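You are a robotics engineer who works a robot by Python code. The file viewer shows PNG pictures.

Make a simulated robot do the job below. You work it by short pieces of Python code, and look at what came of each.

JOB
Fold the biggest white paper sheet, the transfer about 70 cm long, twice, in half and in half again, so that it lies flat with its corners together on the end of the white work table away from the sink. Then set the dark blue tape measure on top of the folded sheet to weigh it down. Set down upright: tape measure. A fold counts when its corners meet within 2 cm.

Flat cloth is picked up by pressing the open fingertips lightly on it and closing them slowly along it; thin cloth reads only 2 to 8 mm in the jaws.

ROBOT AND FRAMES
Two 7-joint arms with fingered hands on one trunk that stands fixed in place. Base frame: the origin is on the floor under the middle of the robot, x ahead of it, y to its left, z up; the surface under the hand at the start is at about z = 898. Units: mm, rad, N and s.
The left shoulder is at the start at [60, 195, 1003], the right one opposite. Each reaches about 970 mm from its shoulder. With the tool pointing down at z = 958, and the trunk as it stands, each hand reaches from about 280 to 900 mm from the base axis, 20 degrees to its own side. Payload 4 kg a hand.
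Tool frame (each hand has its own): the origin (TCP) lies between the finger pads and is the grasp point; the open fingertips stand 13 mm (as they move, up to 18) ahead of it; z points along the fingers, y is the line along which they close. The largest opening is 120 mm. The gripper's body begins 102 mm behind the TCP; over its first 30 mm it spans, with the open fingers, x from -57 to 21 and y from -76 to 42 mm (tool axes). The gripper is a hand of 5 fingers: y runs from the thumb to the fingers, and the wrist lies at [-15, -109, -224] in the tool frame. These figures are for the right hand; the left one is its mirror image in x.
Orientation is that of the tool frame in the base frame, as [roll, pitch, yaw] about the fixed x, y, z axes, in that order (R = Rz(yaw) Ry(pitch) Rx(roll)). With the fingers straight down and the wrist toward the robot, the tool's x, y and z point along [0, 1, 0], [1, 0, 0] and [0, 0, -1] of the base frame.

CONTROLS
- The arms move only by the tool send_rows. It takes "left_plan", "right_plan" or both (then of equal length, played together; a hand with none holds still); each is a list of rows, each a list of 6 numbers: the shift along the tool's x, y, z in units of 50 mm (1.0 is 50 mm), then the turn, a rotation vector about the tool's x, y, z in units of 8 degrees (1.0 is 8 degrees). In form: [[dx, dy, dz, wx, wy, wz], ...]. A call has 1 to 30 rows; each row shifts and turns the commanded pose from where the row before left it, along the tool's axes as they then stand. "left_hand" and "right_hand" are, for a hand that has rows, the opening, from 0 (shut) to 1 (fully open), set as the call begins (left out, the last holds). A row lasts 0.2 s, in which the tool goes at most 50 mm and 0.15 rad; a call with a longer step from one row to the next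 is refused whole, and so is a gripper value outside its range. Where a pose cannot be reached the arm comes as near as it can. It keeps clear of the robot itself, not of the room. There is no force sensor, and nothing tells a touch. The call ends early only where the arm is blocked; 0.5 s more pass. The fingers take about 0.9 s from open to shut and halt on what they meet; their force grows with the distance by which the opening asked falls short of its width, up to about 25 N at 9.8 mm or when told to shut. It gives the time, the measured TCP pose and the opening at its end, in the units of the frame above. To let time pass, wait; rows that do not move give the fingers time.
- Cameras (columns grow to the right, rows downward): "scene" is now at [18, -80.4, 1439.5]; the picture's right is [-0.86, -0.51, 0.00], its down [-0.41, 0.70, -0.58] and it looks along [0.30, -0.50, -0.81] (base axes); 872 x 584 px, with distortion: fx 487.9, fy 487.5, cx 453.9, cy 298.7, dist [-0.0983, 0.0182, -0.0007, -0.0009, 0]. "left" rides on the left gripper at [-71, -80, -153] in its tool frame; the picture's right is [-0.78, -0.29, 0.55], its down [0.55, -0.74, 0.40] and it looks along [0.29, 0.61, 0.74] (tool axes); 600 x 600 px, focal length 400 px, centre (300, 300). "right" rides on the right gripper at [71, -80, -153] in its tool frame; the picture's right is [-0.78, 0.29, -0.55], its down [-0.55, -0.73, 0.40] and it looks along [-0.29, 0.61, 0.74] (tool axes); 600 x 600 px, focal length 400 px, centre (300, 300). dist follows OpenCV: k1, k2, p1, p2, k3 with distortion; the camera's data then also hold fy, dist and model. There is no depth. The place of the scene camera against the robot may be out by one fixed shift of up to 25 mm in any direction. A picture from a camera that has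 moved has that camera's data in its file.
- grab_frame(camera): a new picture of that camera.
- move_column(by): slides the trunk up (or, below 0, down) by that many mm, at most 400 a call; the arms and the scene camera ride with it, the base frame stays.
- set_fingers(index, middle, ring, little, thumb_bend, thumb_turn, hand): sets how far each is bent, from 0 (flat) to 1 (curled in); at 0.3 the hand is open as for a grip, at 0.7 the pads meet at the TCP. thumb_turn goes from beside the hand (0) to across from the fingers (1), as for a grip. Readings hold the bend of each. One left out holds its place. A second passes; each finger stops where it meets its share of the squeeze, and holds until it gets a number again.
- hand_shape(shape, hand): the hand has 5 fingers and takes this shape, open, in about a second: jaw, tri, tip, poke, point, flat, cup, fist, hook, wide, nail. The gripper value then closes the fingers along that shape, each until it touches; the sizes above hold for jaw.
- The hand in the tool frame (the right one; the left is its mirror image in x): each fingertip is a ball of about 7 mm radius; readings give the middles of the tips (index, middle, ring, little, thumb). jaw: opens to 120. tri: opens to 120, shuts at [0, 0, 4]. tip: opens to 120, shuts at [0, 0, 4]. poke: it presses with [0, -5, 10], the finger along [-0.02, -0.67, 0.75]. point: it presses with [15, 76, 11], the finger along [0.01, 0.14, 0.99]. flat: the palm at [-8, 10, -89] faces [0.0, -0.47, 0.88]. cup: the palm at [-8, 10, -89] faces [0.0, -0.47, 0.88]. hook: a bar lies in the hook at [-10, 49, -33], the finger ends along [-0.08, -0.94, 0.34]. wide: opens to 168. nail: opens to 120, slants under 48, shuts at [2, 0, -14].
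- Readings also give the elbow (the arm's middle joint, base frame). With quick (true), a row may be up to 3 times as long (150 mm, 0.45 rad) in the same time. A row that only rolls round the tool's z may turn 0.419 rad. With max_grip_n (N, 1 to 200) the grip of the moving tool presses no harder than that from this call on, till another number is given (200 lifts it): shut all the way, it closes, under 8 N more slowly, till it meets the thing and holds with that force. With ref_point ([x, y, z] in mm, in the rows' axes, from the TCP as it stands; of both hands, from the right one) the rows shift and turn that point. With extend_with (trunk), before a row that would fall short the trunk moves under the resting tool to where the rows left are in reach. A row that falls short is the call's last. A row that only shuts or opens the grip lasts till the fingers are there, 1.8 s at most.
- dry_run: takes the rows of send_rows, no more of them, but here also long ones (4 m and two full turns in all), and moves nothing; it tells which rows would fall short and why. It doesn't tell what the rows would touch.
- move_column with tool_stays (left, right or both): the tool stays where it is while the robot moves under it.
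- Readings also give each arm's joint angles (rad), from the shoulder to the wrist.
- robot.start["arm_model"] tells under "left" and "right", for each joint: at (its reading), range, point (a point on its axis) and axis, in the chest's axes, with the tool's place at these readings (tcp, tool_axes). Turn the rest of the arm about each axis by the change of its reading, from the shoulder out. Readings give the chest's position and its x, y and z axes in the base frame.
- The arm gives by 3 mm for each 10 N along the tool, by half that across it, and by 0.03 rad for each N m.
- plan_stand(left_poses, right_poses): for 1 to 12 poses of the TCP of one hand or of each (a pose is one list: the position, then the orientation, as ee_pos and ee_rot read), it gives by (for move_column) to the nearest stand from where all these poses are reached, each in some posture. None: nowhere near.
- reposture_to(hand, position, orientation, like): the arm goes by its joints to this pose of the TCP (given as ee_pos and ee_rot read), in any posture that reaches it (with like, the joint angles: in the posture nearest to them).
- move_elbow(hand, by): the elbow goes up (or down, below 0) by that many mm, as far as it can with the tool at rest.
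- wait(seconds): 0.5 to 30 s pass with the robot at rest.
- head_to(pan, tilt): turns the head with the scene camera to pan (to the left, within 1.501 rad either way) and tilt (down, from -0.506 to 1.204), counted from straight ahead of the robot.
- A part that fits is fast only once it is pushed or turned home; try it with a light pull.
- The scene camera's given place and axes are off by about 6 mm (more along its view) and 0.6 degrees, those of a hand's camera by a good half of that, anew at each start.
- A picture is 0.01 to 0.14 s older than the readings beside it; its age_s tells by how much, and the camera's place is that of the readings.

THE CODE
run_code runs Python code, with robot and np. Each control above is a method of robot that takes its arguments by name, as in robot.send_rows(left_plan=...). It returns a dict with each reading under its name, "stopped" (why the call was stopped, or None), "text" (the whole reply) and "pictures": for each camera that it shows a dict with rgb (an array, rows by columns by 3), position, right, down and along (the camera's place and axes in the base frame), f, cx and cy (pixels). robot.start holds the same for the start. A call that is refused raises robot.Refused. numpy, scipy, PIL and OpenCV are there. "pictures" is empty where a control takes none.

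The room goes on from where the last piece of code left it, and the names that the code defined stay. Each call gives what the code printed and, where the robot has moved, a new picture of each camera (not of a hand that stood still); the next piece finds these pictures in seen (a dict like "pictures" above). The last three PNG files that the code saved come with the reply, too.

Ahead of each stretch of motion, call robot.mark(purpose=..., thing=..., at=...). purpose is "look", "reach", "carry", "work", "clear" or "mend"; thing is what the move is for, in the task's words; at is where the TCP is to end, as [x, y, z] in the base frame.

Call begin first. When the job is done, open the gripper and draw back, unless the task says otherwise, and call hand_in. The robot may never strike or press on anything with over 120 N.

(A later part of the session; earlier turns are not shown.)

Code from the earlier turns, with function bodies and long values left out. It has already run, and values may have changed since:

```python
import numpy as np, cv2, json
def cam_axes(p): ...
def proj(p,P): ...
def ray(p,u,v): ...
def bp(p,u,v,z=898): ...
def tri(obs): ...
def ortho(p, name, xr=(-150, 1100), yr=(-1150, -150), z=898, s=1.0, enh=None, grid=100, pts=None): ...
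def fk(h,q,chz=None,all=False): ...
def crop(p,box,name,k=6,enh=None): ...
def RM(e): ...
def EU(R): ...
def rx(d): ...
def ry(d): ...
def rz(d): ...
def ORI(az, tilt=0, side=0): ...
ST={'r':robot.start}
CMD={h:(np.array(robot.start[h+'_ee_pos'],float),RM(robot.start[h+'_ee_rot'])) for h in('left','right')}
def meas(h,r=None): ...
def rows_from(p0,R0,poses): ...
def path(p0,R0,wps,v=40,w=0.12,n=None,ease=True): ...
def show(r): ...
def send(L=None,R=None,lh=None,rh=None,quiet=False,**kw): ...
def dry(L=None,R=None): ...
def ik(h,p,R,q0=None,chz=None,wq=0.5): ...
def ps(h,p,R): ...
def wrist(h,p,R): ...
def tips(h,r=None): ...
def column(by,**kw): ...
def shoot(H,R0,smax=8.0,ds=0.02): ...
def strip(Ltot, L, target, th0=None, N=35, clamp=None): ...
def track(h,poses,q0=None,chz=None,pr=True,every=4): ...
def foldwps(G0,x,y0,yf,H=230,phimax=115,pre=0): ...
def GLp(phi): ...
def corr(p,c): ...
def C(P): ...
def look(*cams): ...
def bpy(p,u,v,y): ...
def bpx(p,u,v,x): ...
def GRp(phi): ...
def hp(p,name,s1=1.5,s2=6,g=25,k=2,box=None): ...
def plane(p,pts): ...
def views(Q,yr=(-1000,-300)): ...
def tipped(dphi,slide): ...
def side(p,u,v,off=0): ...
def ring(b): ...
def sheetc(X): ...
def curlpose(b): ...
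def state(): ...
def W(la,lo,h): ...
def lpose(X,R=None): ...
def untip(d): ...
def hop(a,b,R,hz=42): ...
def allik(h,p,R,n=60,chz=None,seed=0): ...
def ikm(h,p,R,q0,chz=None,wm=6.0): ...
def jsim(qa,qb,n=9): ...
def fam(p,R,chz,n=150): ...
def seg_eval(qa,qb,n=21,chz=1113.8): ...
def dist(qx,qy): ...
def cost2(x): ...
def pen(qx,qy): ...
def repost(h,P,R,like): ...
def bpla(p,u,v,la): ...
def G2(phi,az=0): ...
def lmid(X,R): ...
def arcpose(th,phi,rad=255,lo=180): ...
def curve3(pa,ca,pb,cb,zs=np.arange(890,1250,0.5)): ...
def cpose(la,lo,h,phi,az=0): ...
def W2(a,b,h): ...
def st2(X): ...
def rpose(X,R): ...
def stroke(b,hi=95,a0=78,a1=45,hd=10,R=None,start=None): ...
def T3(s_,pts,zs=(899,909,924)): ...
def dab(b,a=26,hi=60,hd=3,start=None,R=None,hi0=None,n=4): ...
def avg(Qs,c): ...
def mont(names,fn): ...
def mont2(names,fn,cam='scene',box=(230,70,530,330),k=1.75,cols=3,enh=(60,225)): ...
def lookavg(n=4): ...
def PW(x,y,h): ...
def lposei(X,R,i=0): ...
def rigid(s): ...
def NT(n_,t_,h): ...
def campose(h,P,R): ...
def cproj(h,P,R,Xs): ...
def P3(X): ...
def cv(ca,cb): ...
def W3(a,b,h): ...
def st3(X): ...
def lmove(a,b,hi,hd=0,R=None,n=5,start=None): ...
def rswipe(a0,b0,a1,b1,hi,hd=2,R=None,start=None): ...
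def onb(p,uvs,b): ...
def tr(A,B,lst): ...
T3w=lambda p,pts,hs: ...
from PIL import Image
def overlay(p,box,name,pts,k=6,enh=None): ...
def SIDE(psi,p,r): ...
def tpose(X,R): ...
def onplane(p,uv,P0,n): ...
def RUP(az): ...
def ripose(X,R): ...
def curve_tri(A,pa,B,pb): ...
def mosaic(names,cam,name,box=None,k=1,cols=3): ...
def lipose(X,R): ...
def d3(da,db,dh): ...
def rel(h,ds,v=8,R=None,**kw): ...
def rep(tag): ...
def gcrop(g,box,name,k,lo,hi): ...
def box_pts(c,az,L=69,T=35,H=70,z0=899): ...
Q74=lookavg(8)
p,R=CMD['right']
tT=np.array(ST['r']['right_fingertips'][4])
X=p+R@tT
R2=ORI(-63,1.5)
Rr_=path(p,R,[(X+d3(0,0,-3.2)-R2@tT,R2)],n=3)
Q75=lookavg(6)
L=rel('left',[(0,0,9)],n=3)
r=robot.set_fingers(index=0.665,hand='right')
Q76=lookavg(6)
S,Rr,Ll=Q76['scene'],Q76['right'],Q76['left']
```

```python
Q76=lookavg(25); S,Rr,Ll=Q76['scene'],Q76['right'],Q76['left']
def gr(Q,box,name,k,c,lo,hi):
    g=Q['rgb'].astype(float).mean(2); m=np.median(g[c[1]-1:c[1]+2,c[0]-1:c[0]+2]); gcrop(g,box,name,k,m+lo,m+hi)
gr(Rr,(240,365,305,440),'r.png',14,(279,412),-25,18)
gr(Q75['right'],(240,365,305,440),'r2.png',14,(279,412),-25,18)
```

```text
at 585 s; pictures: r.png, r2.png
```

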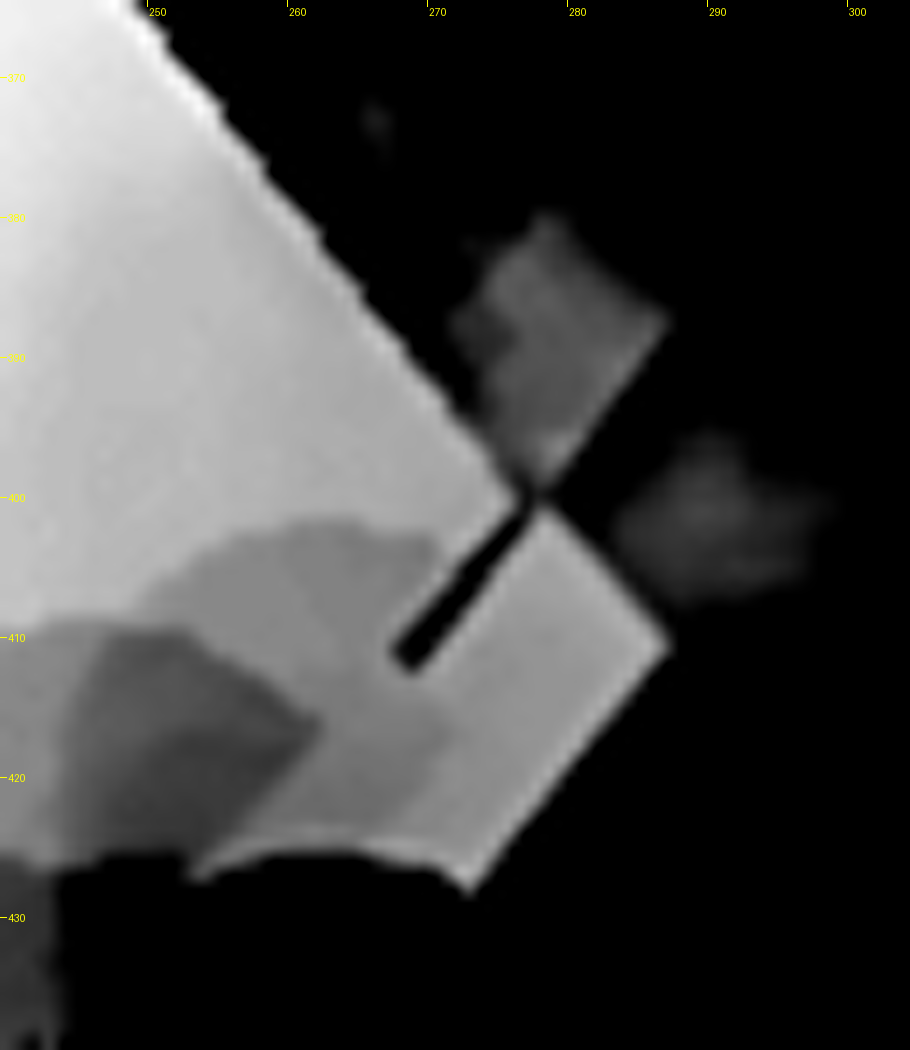

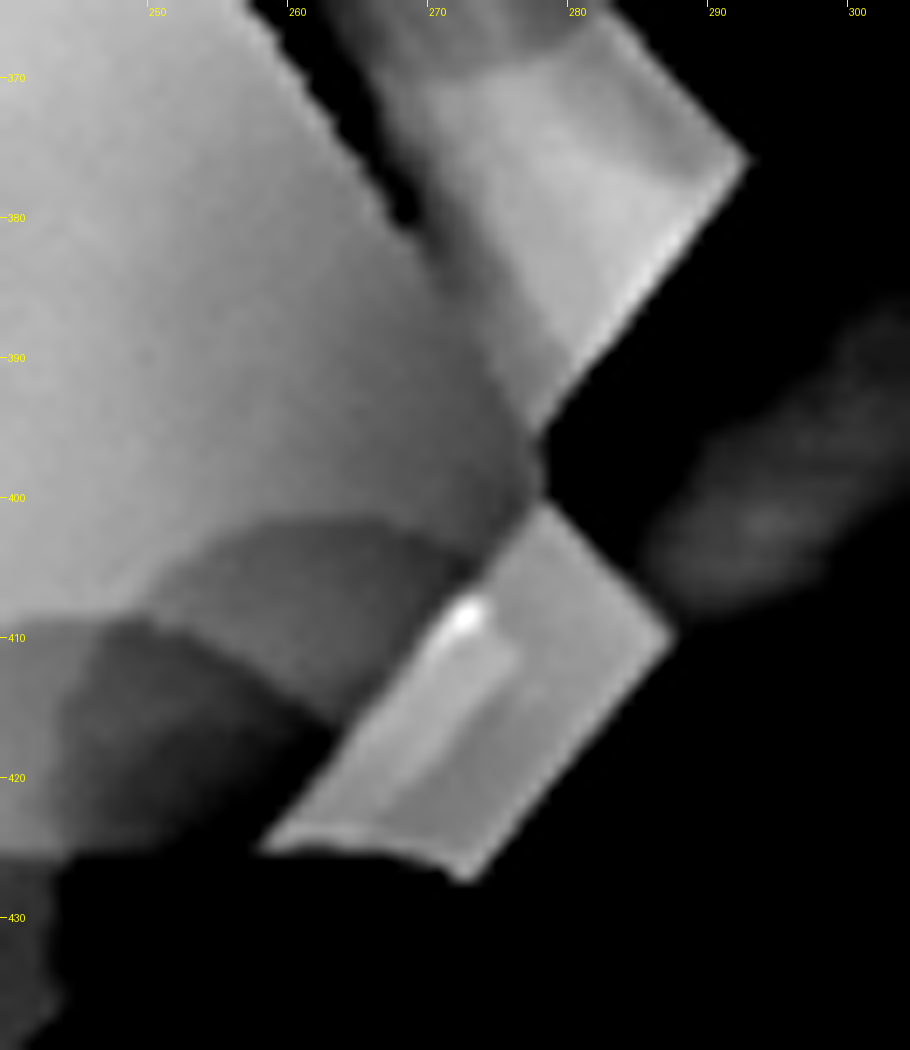

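```python
T3w(Rr,[('B1c',(287.7,410.7)),('T1c',(288,387)),('T2c',(272.5,416.5)),('B2c',(277,400))],[0,2,4,6])
p,R=CMD['right']; X=p+R@tT; R2=ORI(-63,-1.5)
Rr_=path(p,R,[(X+d3(-0.5,0,-0.3)-R2@tT,R2)],n=2)
robot.mark(purpose='work',thing='paper sheet',at=Rr_[-1][0].tolist())
r=send(R=Rr_,quiet=True); rep('')
r=robot.set_fingers(index=0.705,hand='right'); ST['r']=r
rep(''); print(r['right_fingertips'])
Q77=lookavg(20); S,Rr,Ll=Q77['scene'],Q77['right'],Q77['left']
crop(Rr,(190,300,350,500),'r.png',k=6,enh=(40,225))
crop(Ll,(180,60,480,460),'l.png',k=3)
gr(Rr,(240,365,305,440),'r2.png',14,(279,412),-45,18)
```

```text
B1c [[261.0, 341.0, 0.0], [260.0, 340.0, 2.0], [258.0, 340.0, 4.0], [257.0, 339.0, 6.0]]
T1c [[270.0, 334.0, 0.0], [269.0, 334.0, 2.0], [267.0, 333.0, 4.0], [266.0, 332.0, 6.0]]
T2c [[253.0, 337.0, 0.0], [252.0, 336.0, 2.0], [251.0, 336.0, 4.0], [250.0, 335.0, 6.0]]
B2c [[261.0, 334.0, 0.0], [259.0, 333.0, 2.0], [258.0, 333.0, 4.0], [257.0, 332.0, 6.0]]
 [0.0, 0.0, 0.0, 0.0, 0.34, 0.0] [0.67, 0.58, 0.58, 0.58, 0.59, 1.0]
[[168.8, 315.6, 10.8], [182.4, 294.4, 8.9], [172.0, 270.8, 11.4], [147.2, 247.2, 20.1], [118.5, 347.7, 24.9]]
[[273.9, 322.8, 7.4], [291.5, 334.5, 7.1], [297.5, 348.9, 10.8], [305.8, 363.3, 27.1], [241.5, 338.2, 9.5]]
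 [0.0, 0.0, 0.0, 0.0, 0.34, 0.0] [0.7, 0.58, 0.58, 0.58, 0.59, 1.0]
[[168.9, 315.7, 10.7], [182.5, 294.5, 8.8], [172.1, 270.9, 11.3], [147.3, 247.3, 20.0], [118.7, 347.8, 24.9]]
[[270.5, 323.9, 8.1], [292.6, 335.6, 7.7], [297.2, 350.1, 11.3], [305.6, 364.3, 27.7], [241.3, 339.5, 10.0]]
[[6.1, 8.2, 4.1], [-11.5, 26.0, 4.1], [-26.7, 26.2, 0.5], [-42.8, 29.7, -15.9], [-0.4, -24.3, 3.0]]
at 588 s; pictures: scene, right, r.png, l.png, r2.png
```

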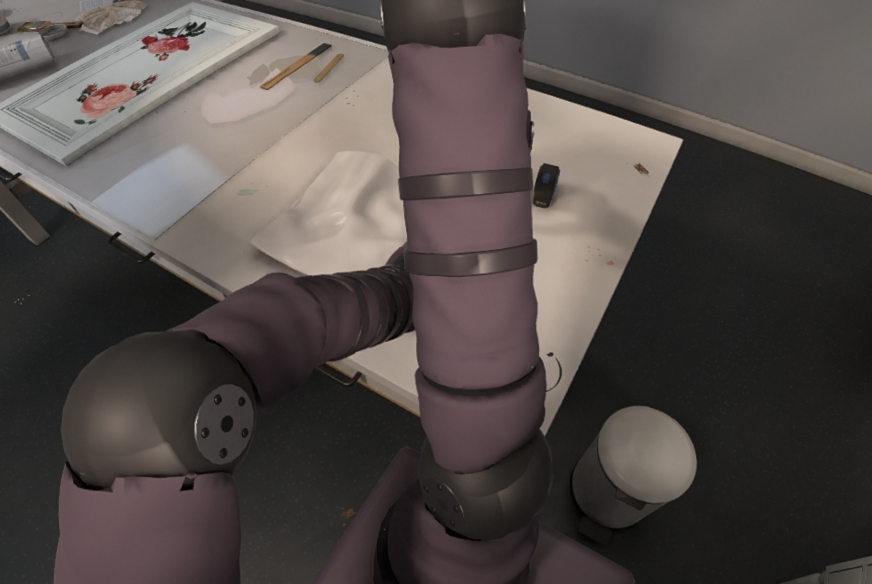

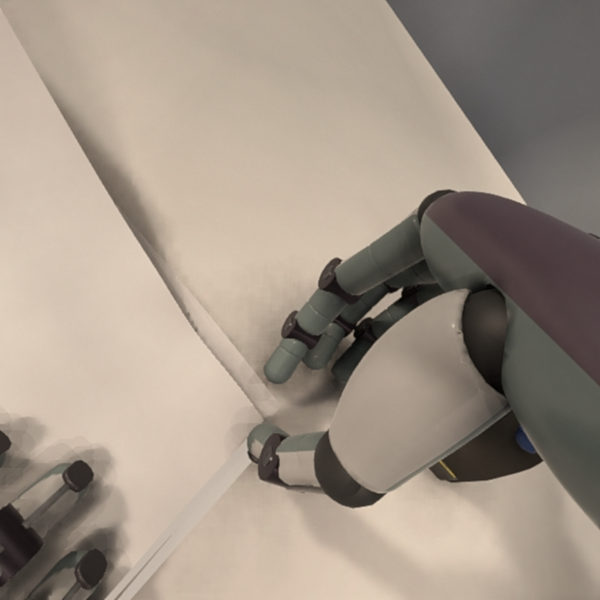

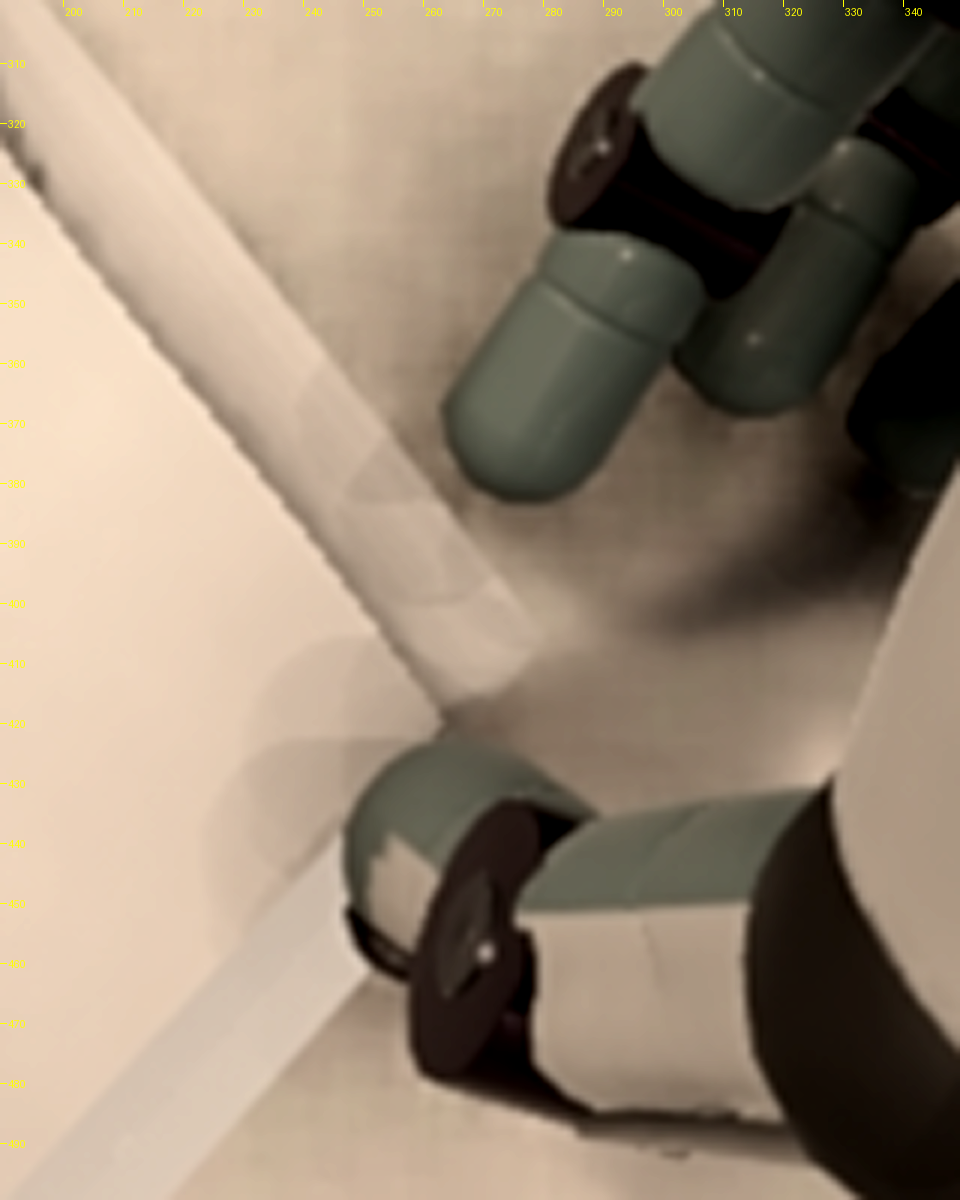

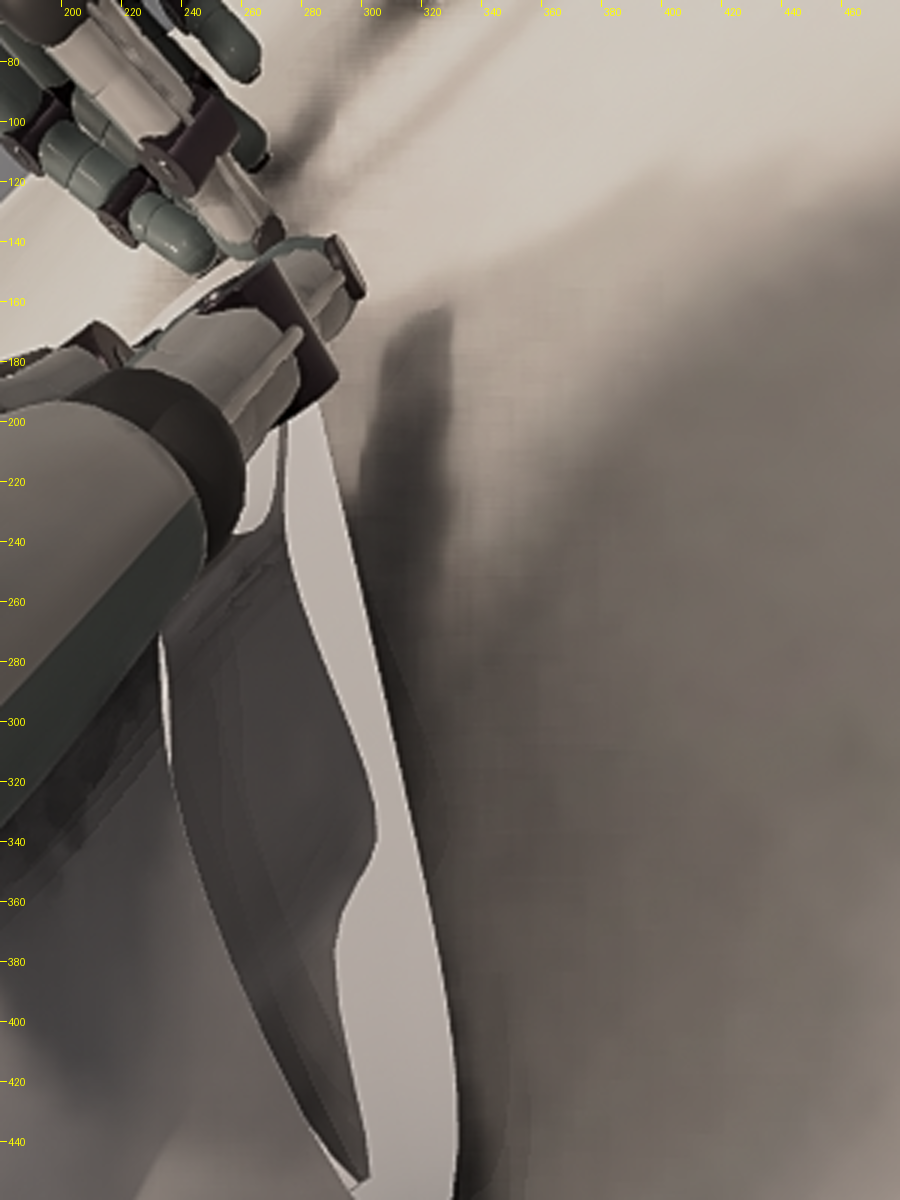

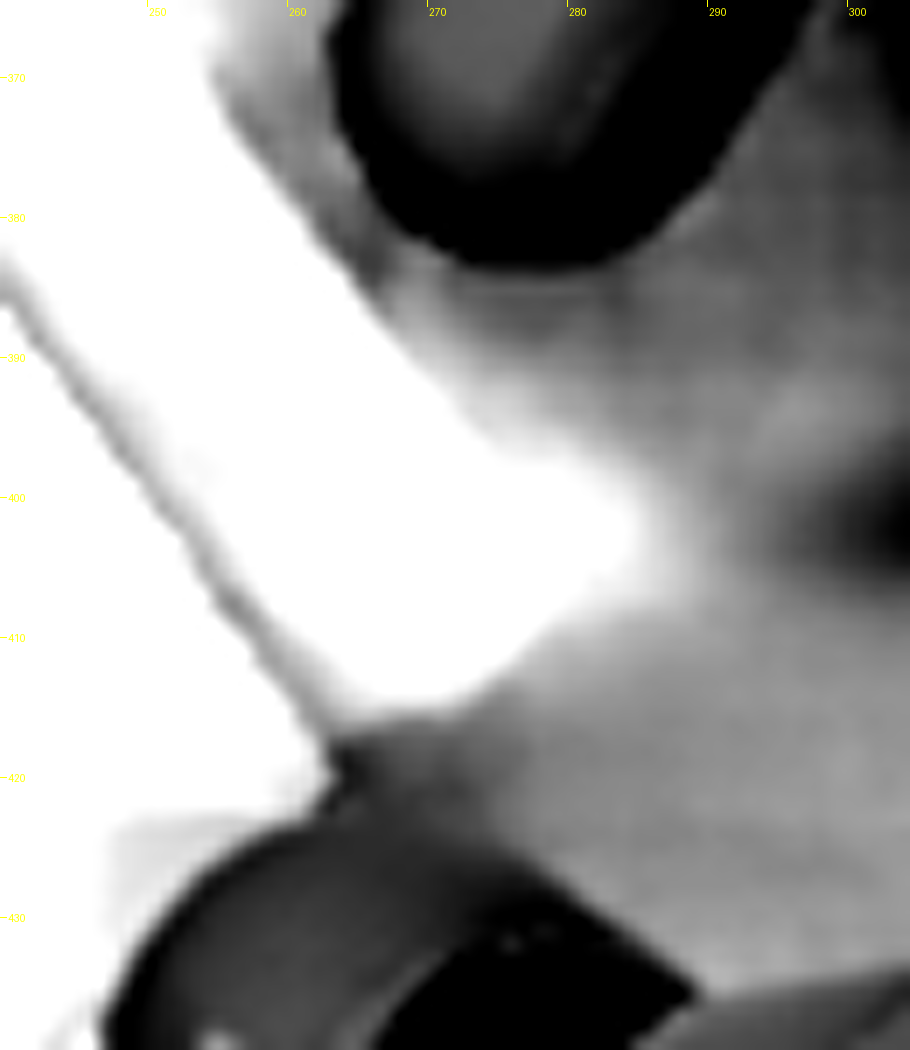

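```python
p,R=CMD['right']; X=p+R@tT; R2=ORI(-63,1.0)
Rr_=path(p,R,[(X+d3(-2,0,12)-R2@tT,R2),(X+d3(-17,1,26)-R2@tT,R2)],n=5)
robot.mark(purpose='mend',thing='paper sheet',at=Rr_[-1][0].tolist())
r=send(R=Rr_,quiet=True)
r=robot.set_fingers(index=0.6,middle=0.2,ring=0.3,thumb_bend=0.55,hand='right'); ST['r']=r; show(r)
rep(''); print(r['right_fingertips'])
Q78=lookavg(20); S,Rr,Ll=Q78['scene'],Q78['right'],Q78['left']
crop(Rr,(170,300,330,500),'r.png',k=6,enh=(100,225))
Image.fromarray(Ll['rgb']).resize((1200,1200),Image.BICUBIC).save('l.png')
```

```text
left [ 310.4 -491.3  854.8] [ 2.881 -0.03   0.099] w 45.8 err [ 2.7 -0.3  5.2] 0.3 q [-1.09  1.28  0.16  1.47 -0.01 -0.15 -0.4 ] elb [ 213.  -76. 1291.]
right [ 305.4 -678.4  934.3] [ 3.129e+00 -2.000e-03  4.690e-01] w 37.5 err [ 0.5 -1.4 -1.2] 0.3 q [ 0.03  0.31 -1.04  2.04  0.19 -0.01 -0.05] elb [ 186. -343. 1424.]
clock 590.7 chest [1.3, -2.3, 1123.3] stopped None
 [0.0, 0.0, 0.0, 0.0, 0.34, 0.0] [0.6, 0.24, 0.3, 0.58, 0.5, 1.0]
[[169.0, 315.7, 10.6], [182.6, 294.5, 8.7], [172.2, 270.9, 11.2], [147.4, 247.4, 19.9], [118.8, 347.8, 24.8]]
[[265.1, 320.4, 30.7], [325.3, 319.9, 31.9], [319.8, 338.3, 36.0], [287.1, 364.9, 51.5], [218.4, 341.5, 31.3]]
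[[6.1, 21.3, 4.9], [-10.9, 79.1, 4.4], [-26.9, 68.5, 0.1], [-42.8, 29.7, -15.9], [-0.5, -29.5, 3.6]]
at 591 s; pictures: scene, right, r.png, l.png
```

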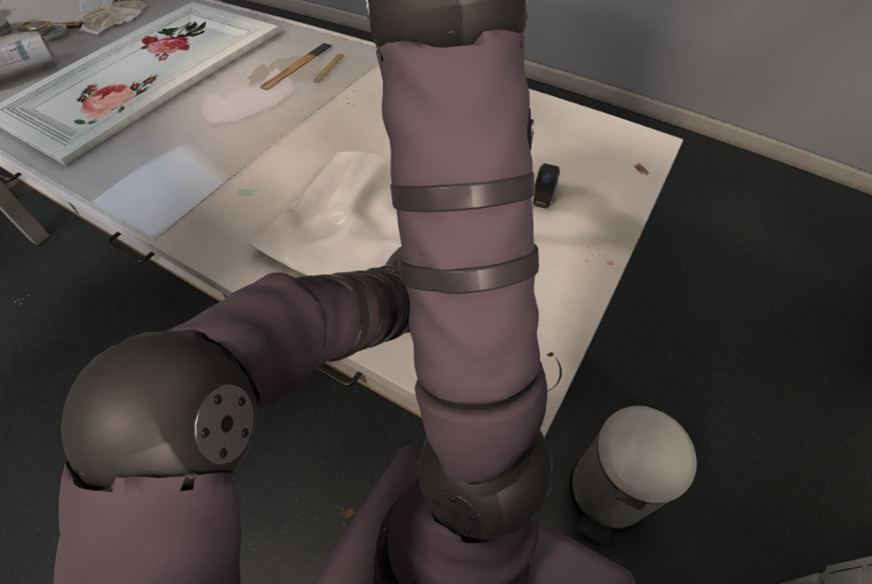

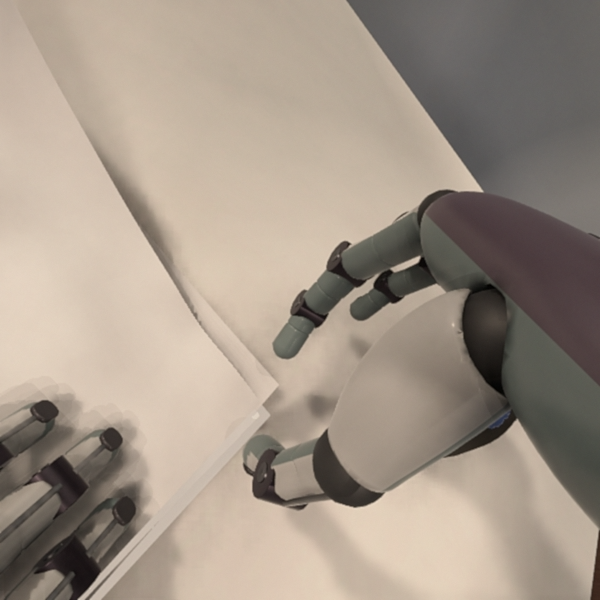

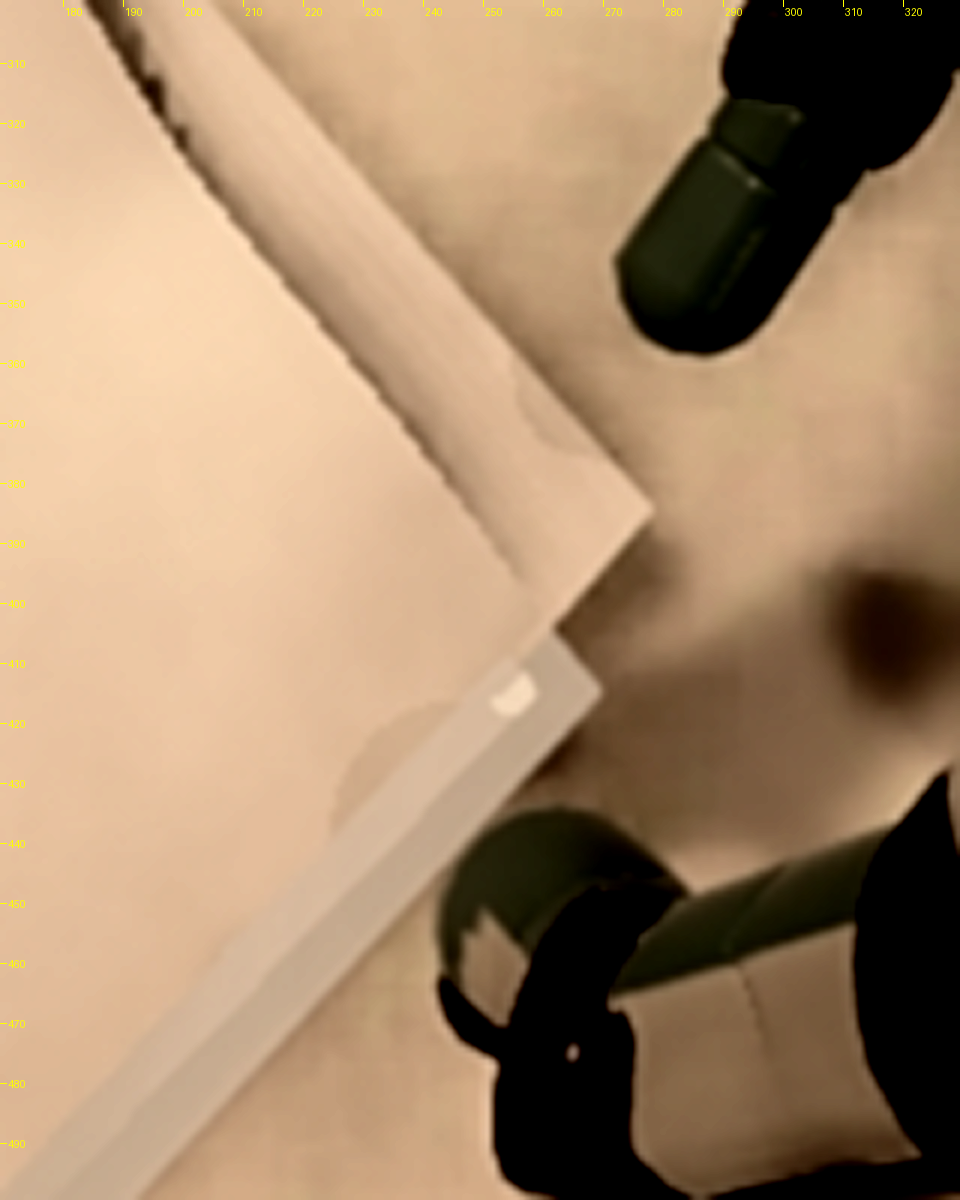

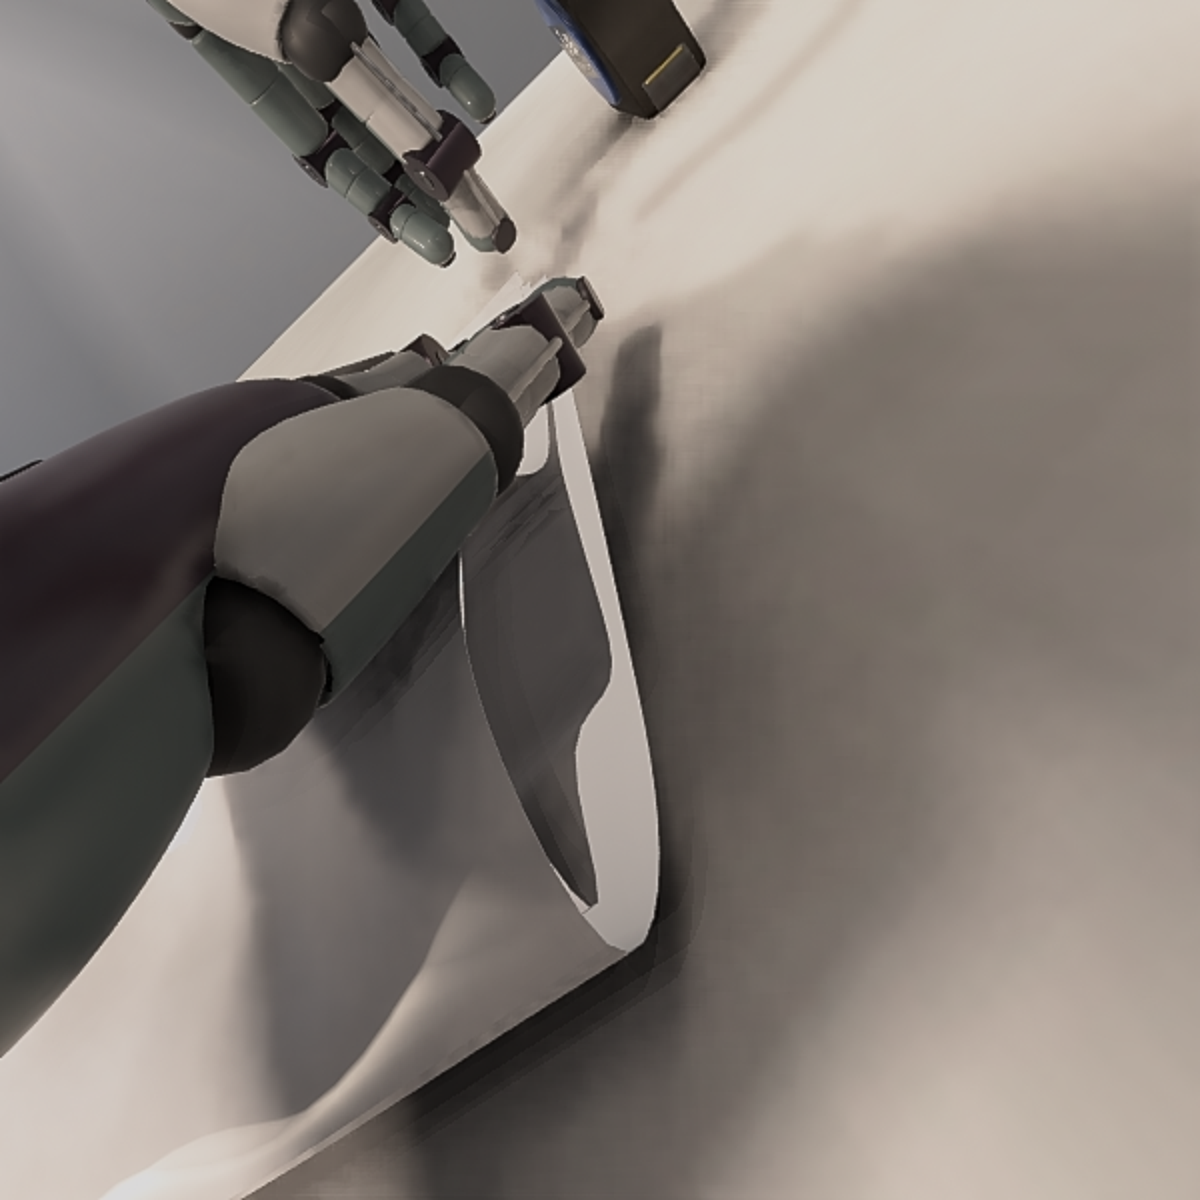

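```python
gr(Rr,(235,370,290,435),'r2.png',16,(262,415),-25,25)
T3w(Rr,[('B1c',(270,414.5)),('T1c',(278.5,384.5)),('T2c',(259.5,414.5)),('B2c',(260,404)),('B1e',(230,458.5)),('T2e',(222,454)),('T1o',(258,363))],[0,2,4,6])
```

```text
B1c [[249.0, 342.0, 0.0], [248.0, 342.0, 2.0], [247.0, 341.0, 4.0], [246.0, 341.0, 6.0]]
T1c [[265.0, 336.0, 0.0], [264.0, 336.0, 2.0], [263.0, 335.0, 4.0], [261.0, 335.0, 6.0]]
T2c [[244.0, 338.0, 0.0], [243.0, 338.0, 2.0], [242.0, 337.0, 4.0], [241.0, 336.0, 6.0]]
B2c [[249.0, 335.0, 0.0], [248.0, 334.0, 2.0], [247.0, 334.0, 4.0], [246.0, 333.0, 6.0]]
B1e [[218.0, 340.0, 0.0], [217.0, 339.0, 2.0], [216.0, 339.0, 4.0], [216.0, 338.0, 6.0]]
T2e [[217.0, 335.0, 0.0], [216.0, 335.0, 2.0], [215.0, 334.0, 4.0], [214.0, 334.0, 6.0]]
T1o [[265.0, 320.0, 0.0], [264.0, 319.0, 2.0], [263.0, 319.0, 4.0], [261.0, 319.0, 6.0]]
at 591 s; pictures: r2.png
```

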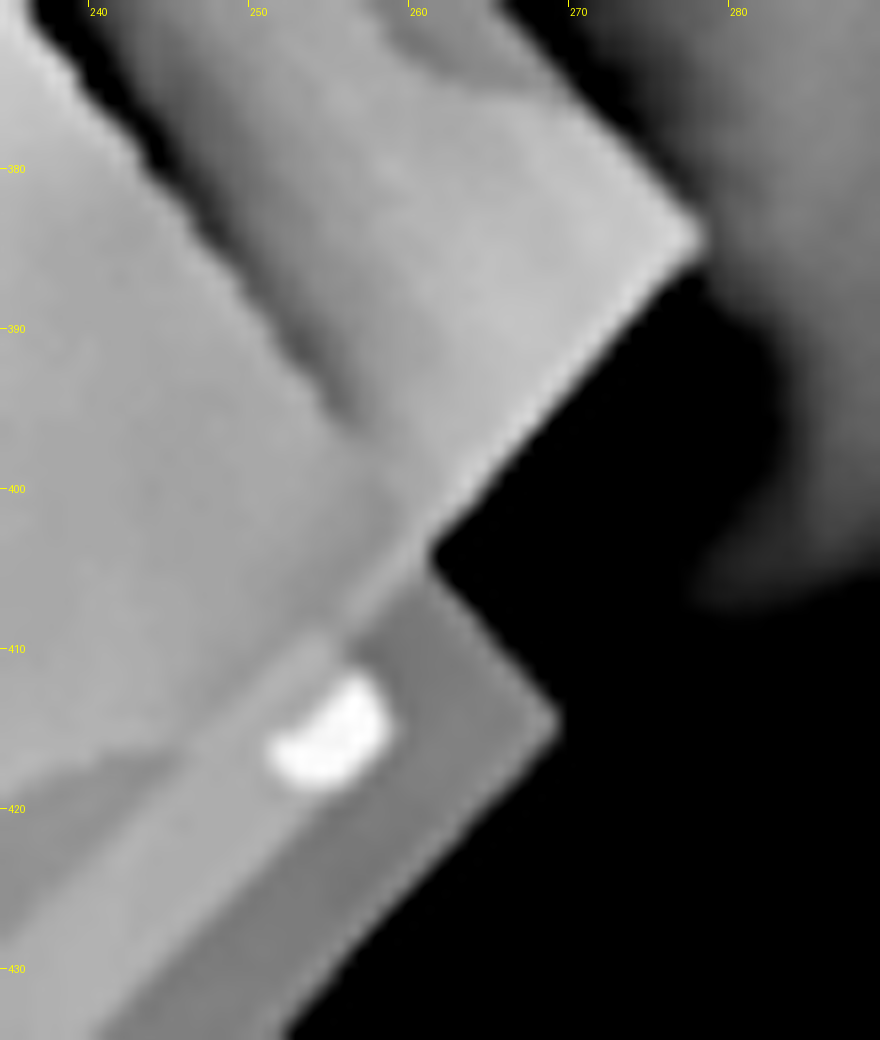

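```python
Rr_=rel('right',[(6,-3.2,-14),(6.3,-3.3,-25.8)],v=6)
robot.mark(purpose='reach',thing='paper sheet',at=Rr_[-1][0].tolist())
r=send(R=Rr_)
rep(''); print(r['right_fingertips'])
Q79=lookavg(12); S,Rr,Ll=Q79['scene'],Q79['right'],Q79['left']
crop(Rr,(190,300,350,500),'r.png',k=6,enh=(60,225))
```

```text
left [ 310.3 -491.2  854.7] [ 2.881 -0.03   0.099] w 45.8 err [ 2.6 -0.2  5.1] 0.3 q [-1.09  1.28  0.16  1.46 -0.01 -0.15 -0.4 ] elb [ 216.  -79. 1291.]
right [ 309.8 -683.3  911.9] [3.125e+00 3.000e-03 4.670e-01] w 38.1 err [ 0.6 -0.7  2.2] 0.3 q [ 0.18  0.35 -0.88  2.02  0.18 -0.07 -0.04] elb [ 196. -358. 1410.]
clock 592.6 chest [1.1, -2.0, 1123.4] stopped None
 [0.0, 0.0, 0.0, 0.0, 0.34, 0.0] [0.6, 0.2, 0.3, 0.58, 0.48, 1.0]
[[168.9, 315.8, 10.5], [182.5, 294.6, 8.6], [172.0, 271.0, 11.1], [147.3, 247.4, 19.8], [118.7, 347.9, 24.7]]
[[270.7, 317.0, 8.3], [340.0, 312.9, 11.7], [325.3, 335.0, 14.0], [292.5, 361.4, 29.4], [223.2, 339.1, 8.2]]
[[6.1, 21.3, 4.9], [-10.0, 88.8, 2.7], [-26.9, 68.5, 0.1], [-42.8, 29.7, -15.9], [-1.4, -30.6, 4.2]]
at 593 s; pictures: scene, right, r.png
```

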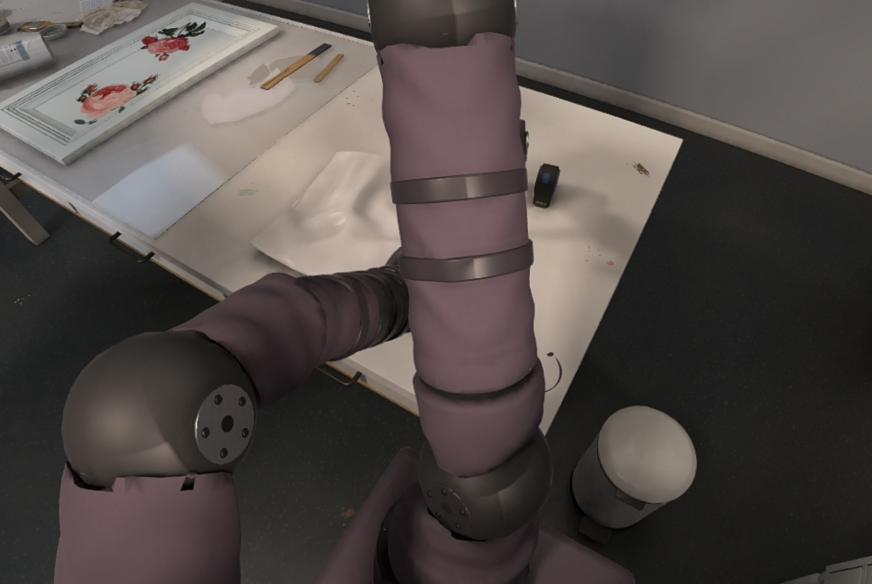

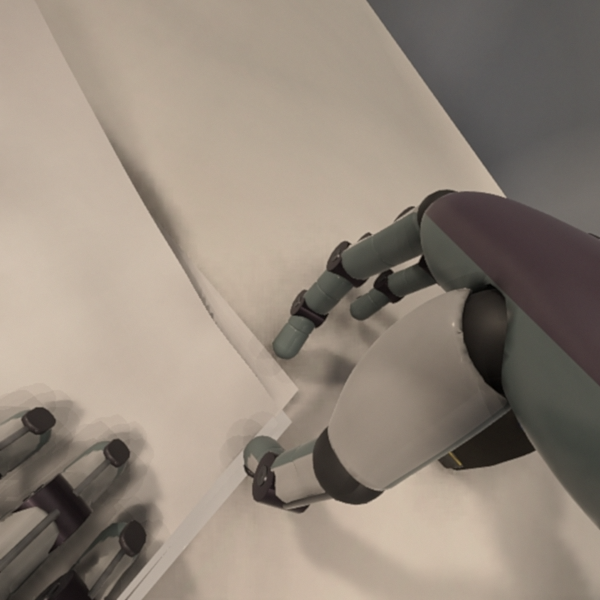

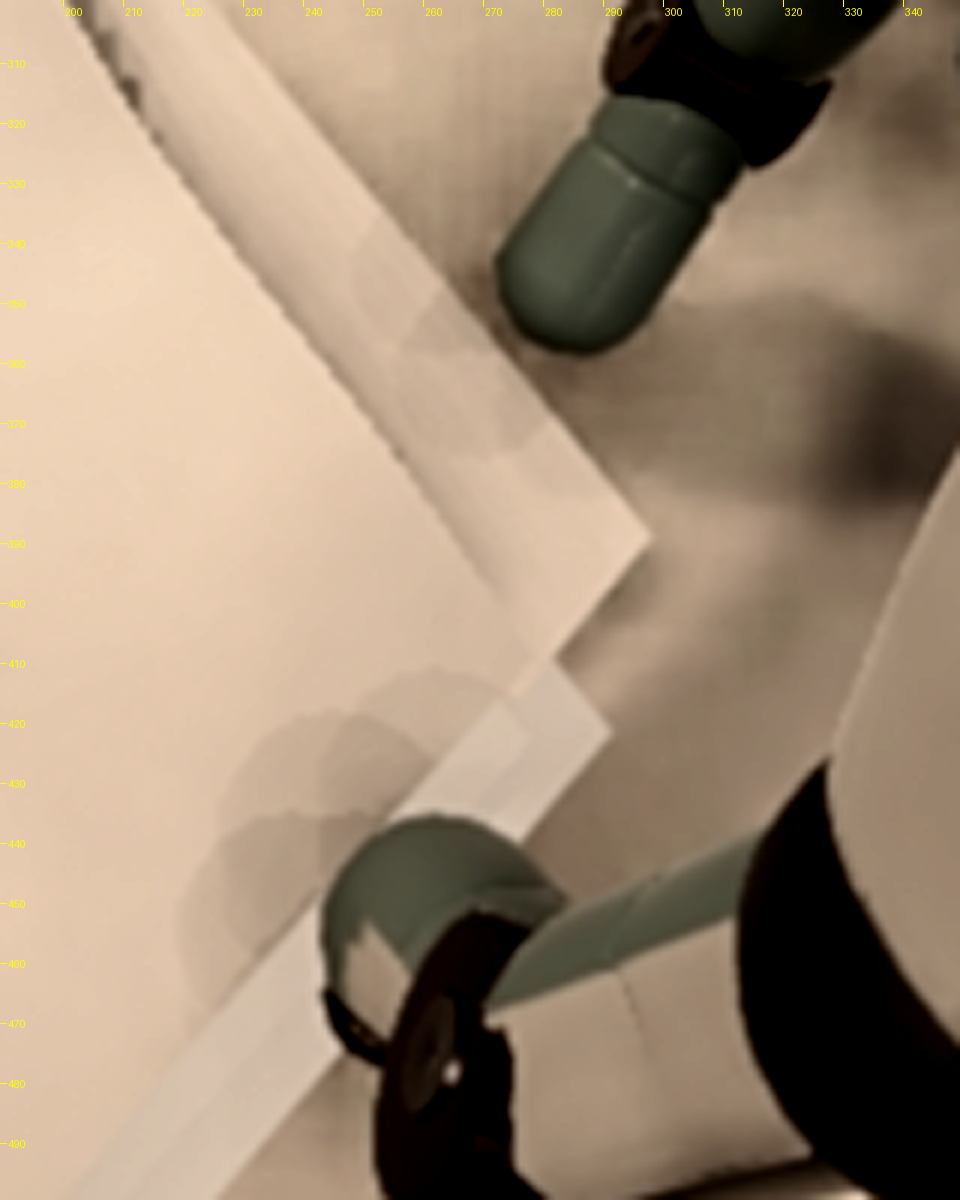

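```python
tT=np.array(ST['r']['right_fingertips'][4])
p,R=CMD['right']; X=p+R@tT; R2=ORI(-63,-0.2)
Rr_=path(p,R,[(X-R2@tT,R2)],n=1)
robot.mark(purpose='work',thing='paper sheet',at=Rr_[-1][0].tolist())
r=send(R=Rr_,quiet=True); rep('')
r=robot.set_fingers(index=0.695,hand='right'); ST['r']=r; show(r)
rep(''); print(r['right_fingertips'])
Q80=lookavg(20); S,Rr,Ll=Q80['scene'],Q80['right'],Q80['left']
crop(Rr,(190,300,350,500),'r.png',k=6,enh=(60,225))
gr(Rr,(240,385,305,450),'r2.png',14,(281,425),-35,25)
Image.fromarray(Ll['rgb']).resize((1200,1200),Image.BICUBIC).save('l.png')
```

```text
[0.0, 0.0, 0.0, 0.0, 0.34, 0.0] [0.6, 0.2, 0.3, 0.58, 0.49, 1.0]
[[168.9, 315.7, 10.7], [182.5, 294.5, 8.8], [172.1, 270.9, 11.3], [147.3, 247.3, 20.0], [118.7, 347.8, 24.9]]
[[270.8, 316.9, 7.1], [340.1, 312.8, 9.3], [325.6, 334.8, 11.8], [293.0, 361.3, 27.7], [223.7, 339.0, 8.5]]
left [ 310.4 -491.3  854.8] [ 2.881 -0.03   0.099] w 45.8 err [ 2.7 -0.3  5.2] 0.3 q [-1.09  1.28  0.16  1.47 -0.01 -0.15 -0.4 ] elb [ 213.  -78. 1291.]
right [ 311.1 -684.5  911.5] [ 3.138 -0.004  0.466] w 31.6 err [ 1.8 -1.8  2.5] 0.6 q [ 0.21  0.35 -0.86  2.    0.18 -0.04 -0.04] elb [ 195. -358. 1408.]
clock 594.2 chest [1.2, -2.2, 1123.3] stopped None
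 [0.0, 0.0, 0.0, 0.0, 0.34, 0.0] [0.63, 0.2, 0.3, 0.58, 0.49, 1.0]
[[169.0, 315.7, 10.6], [182.6, 294.5, 8.7], [172.2, 270.9, 11.2], [147.4, 247.4, 19.9], [118.8, 347.8, 24.8]]
[[267.8, 316.0, 6.7], [341.3, 311.9, 10.1], [326.8, 334.0, 12.5], [294.1, 360.4, 28.3], [224.9, 337.9, 9.1]]
[[7.2, 17.2, 5.9], [-10.0, 88.8, 2.7], [-26.9, 68.5, 0.1], [-42.8, 29.7, -15.9], [-1.4, -30.2, 3.3]]
at 594 s; pictures: scene, right, r.png, r2.png, l.png
```

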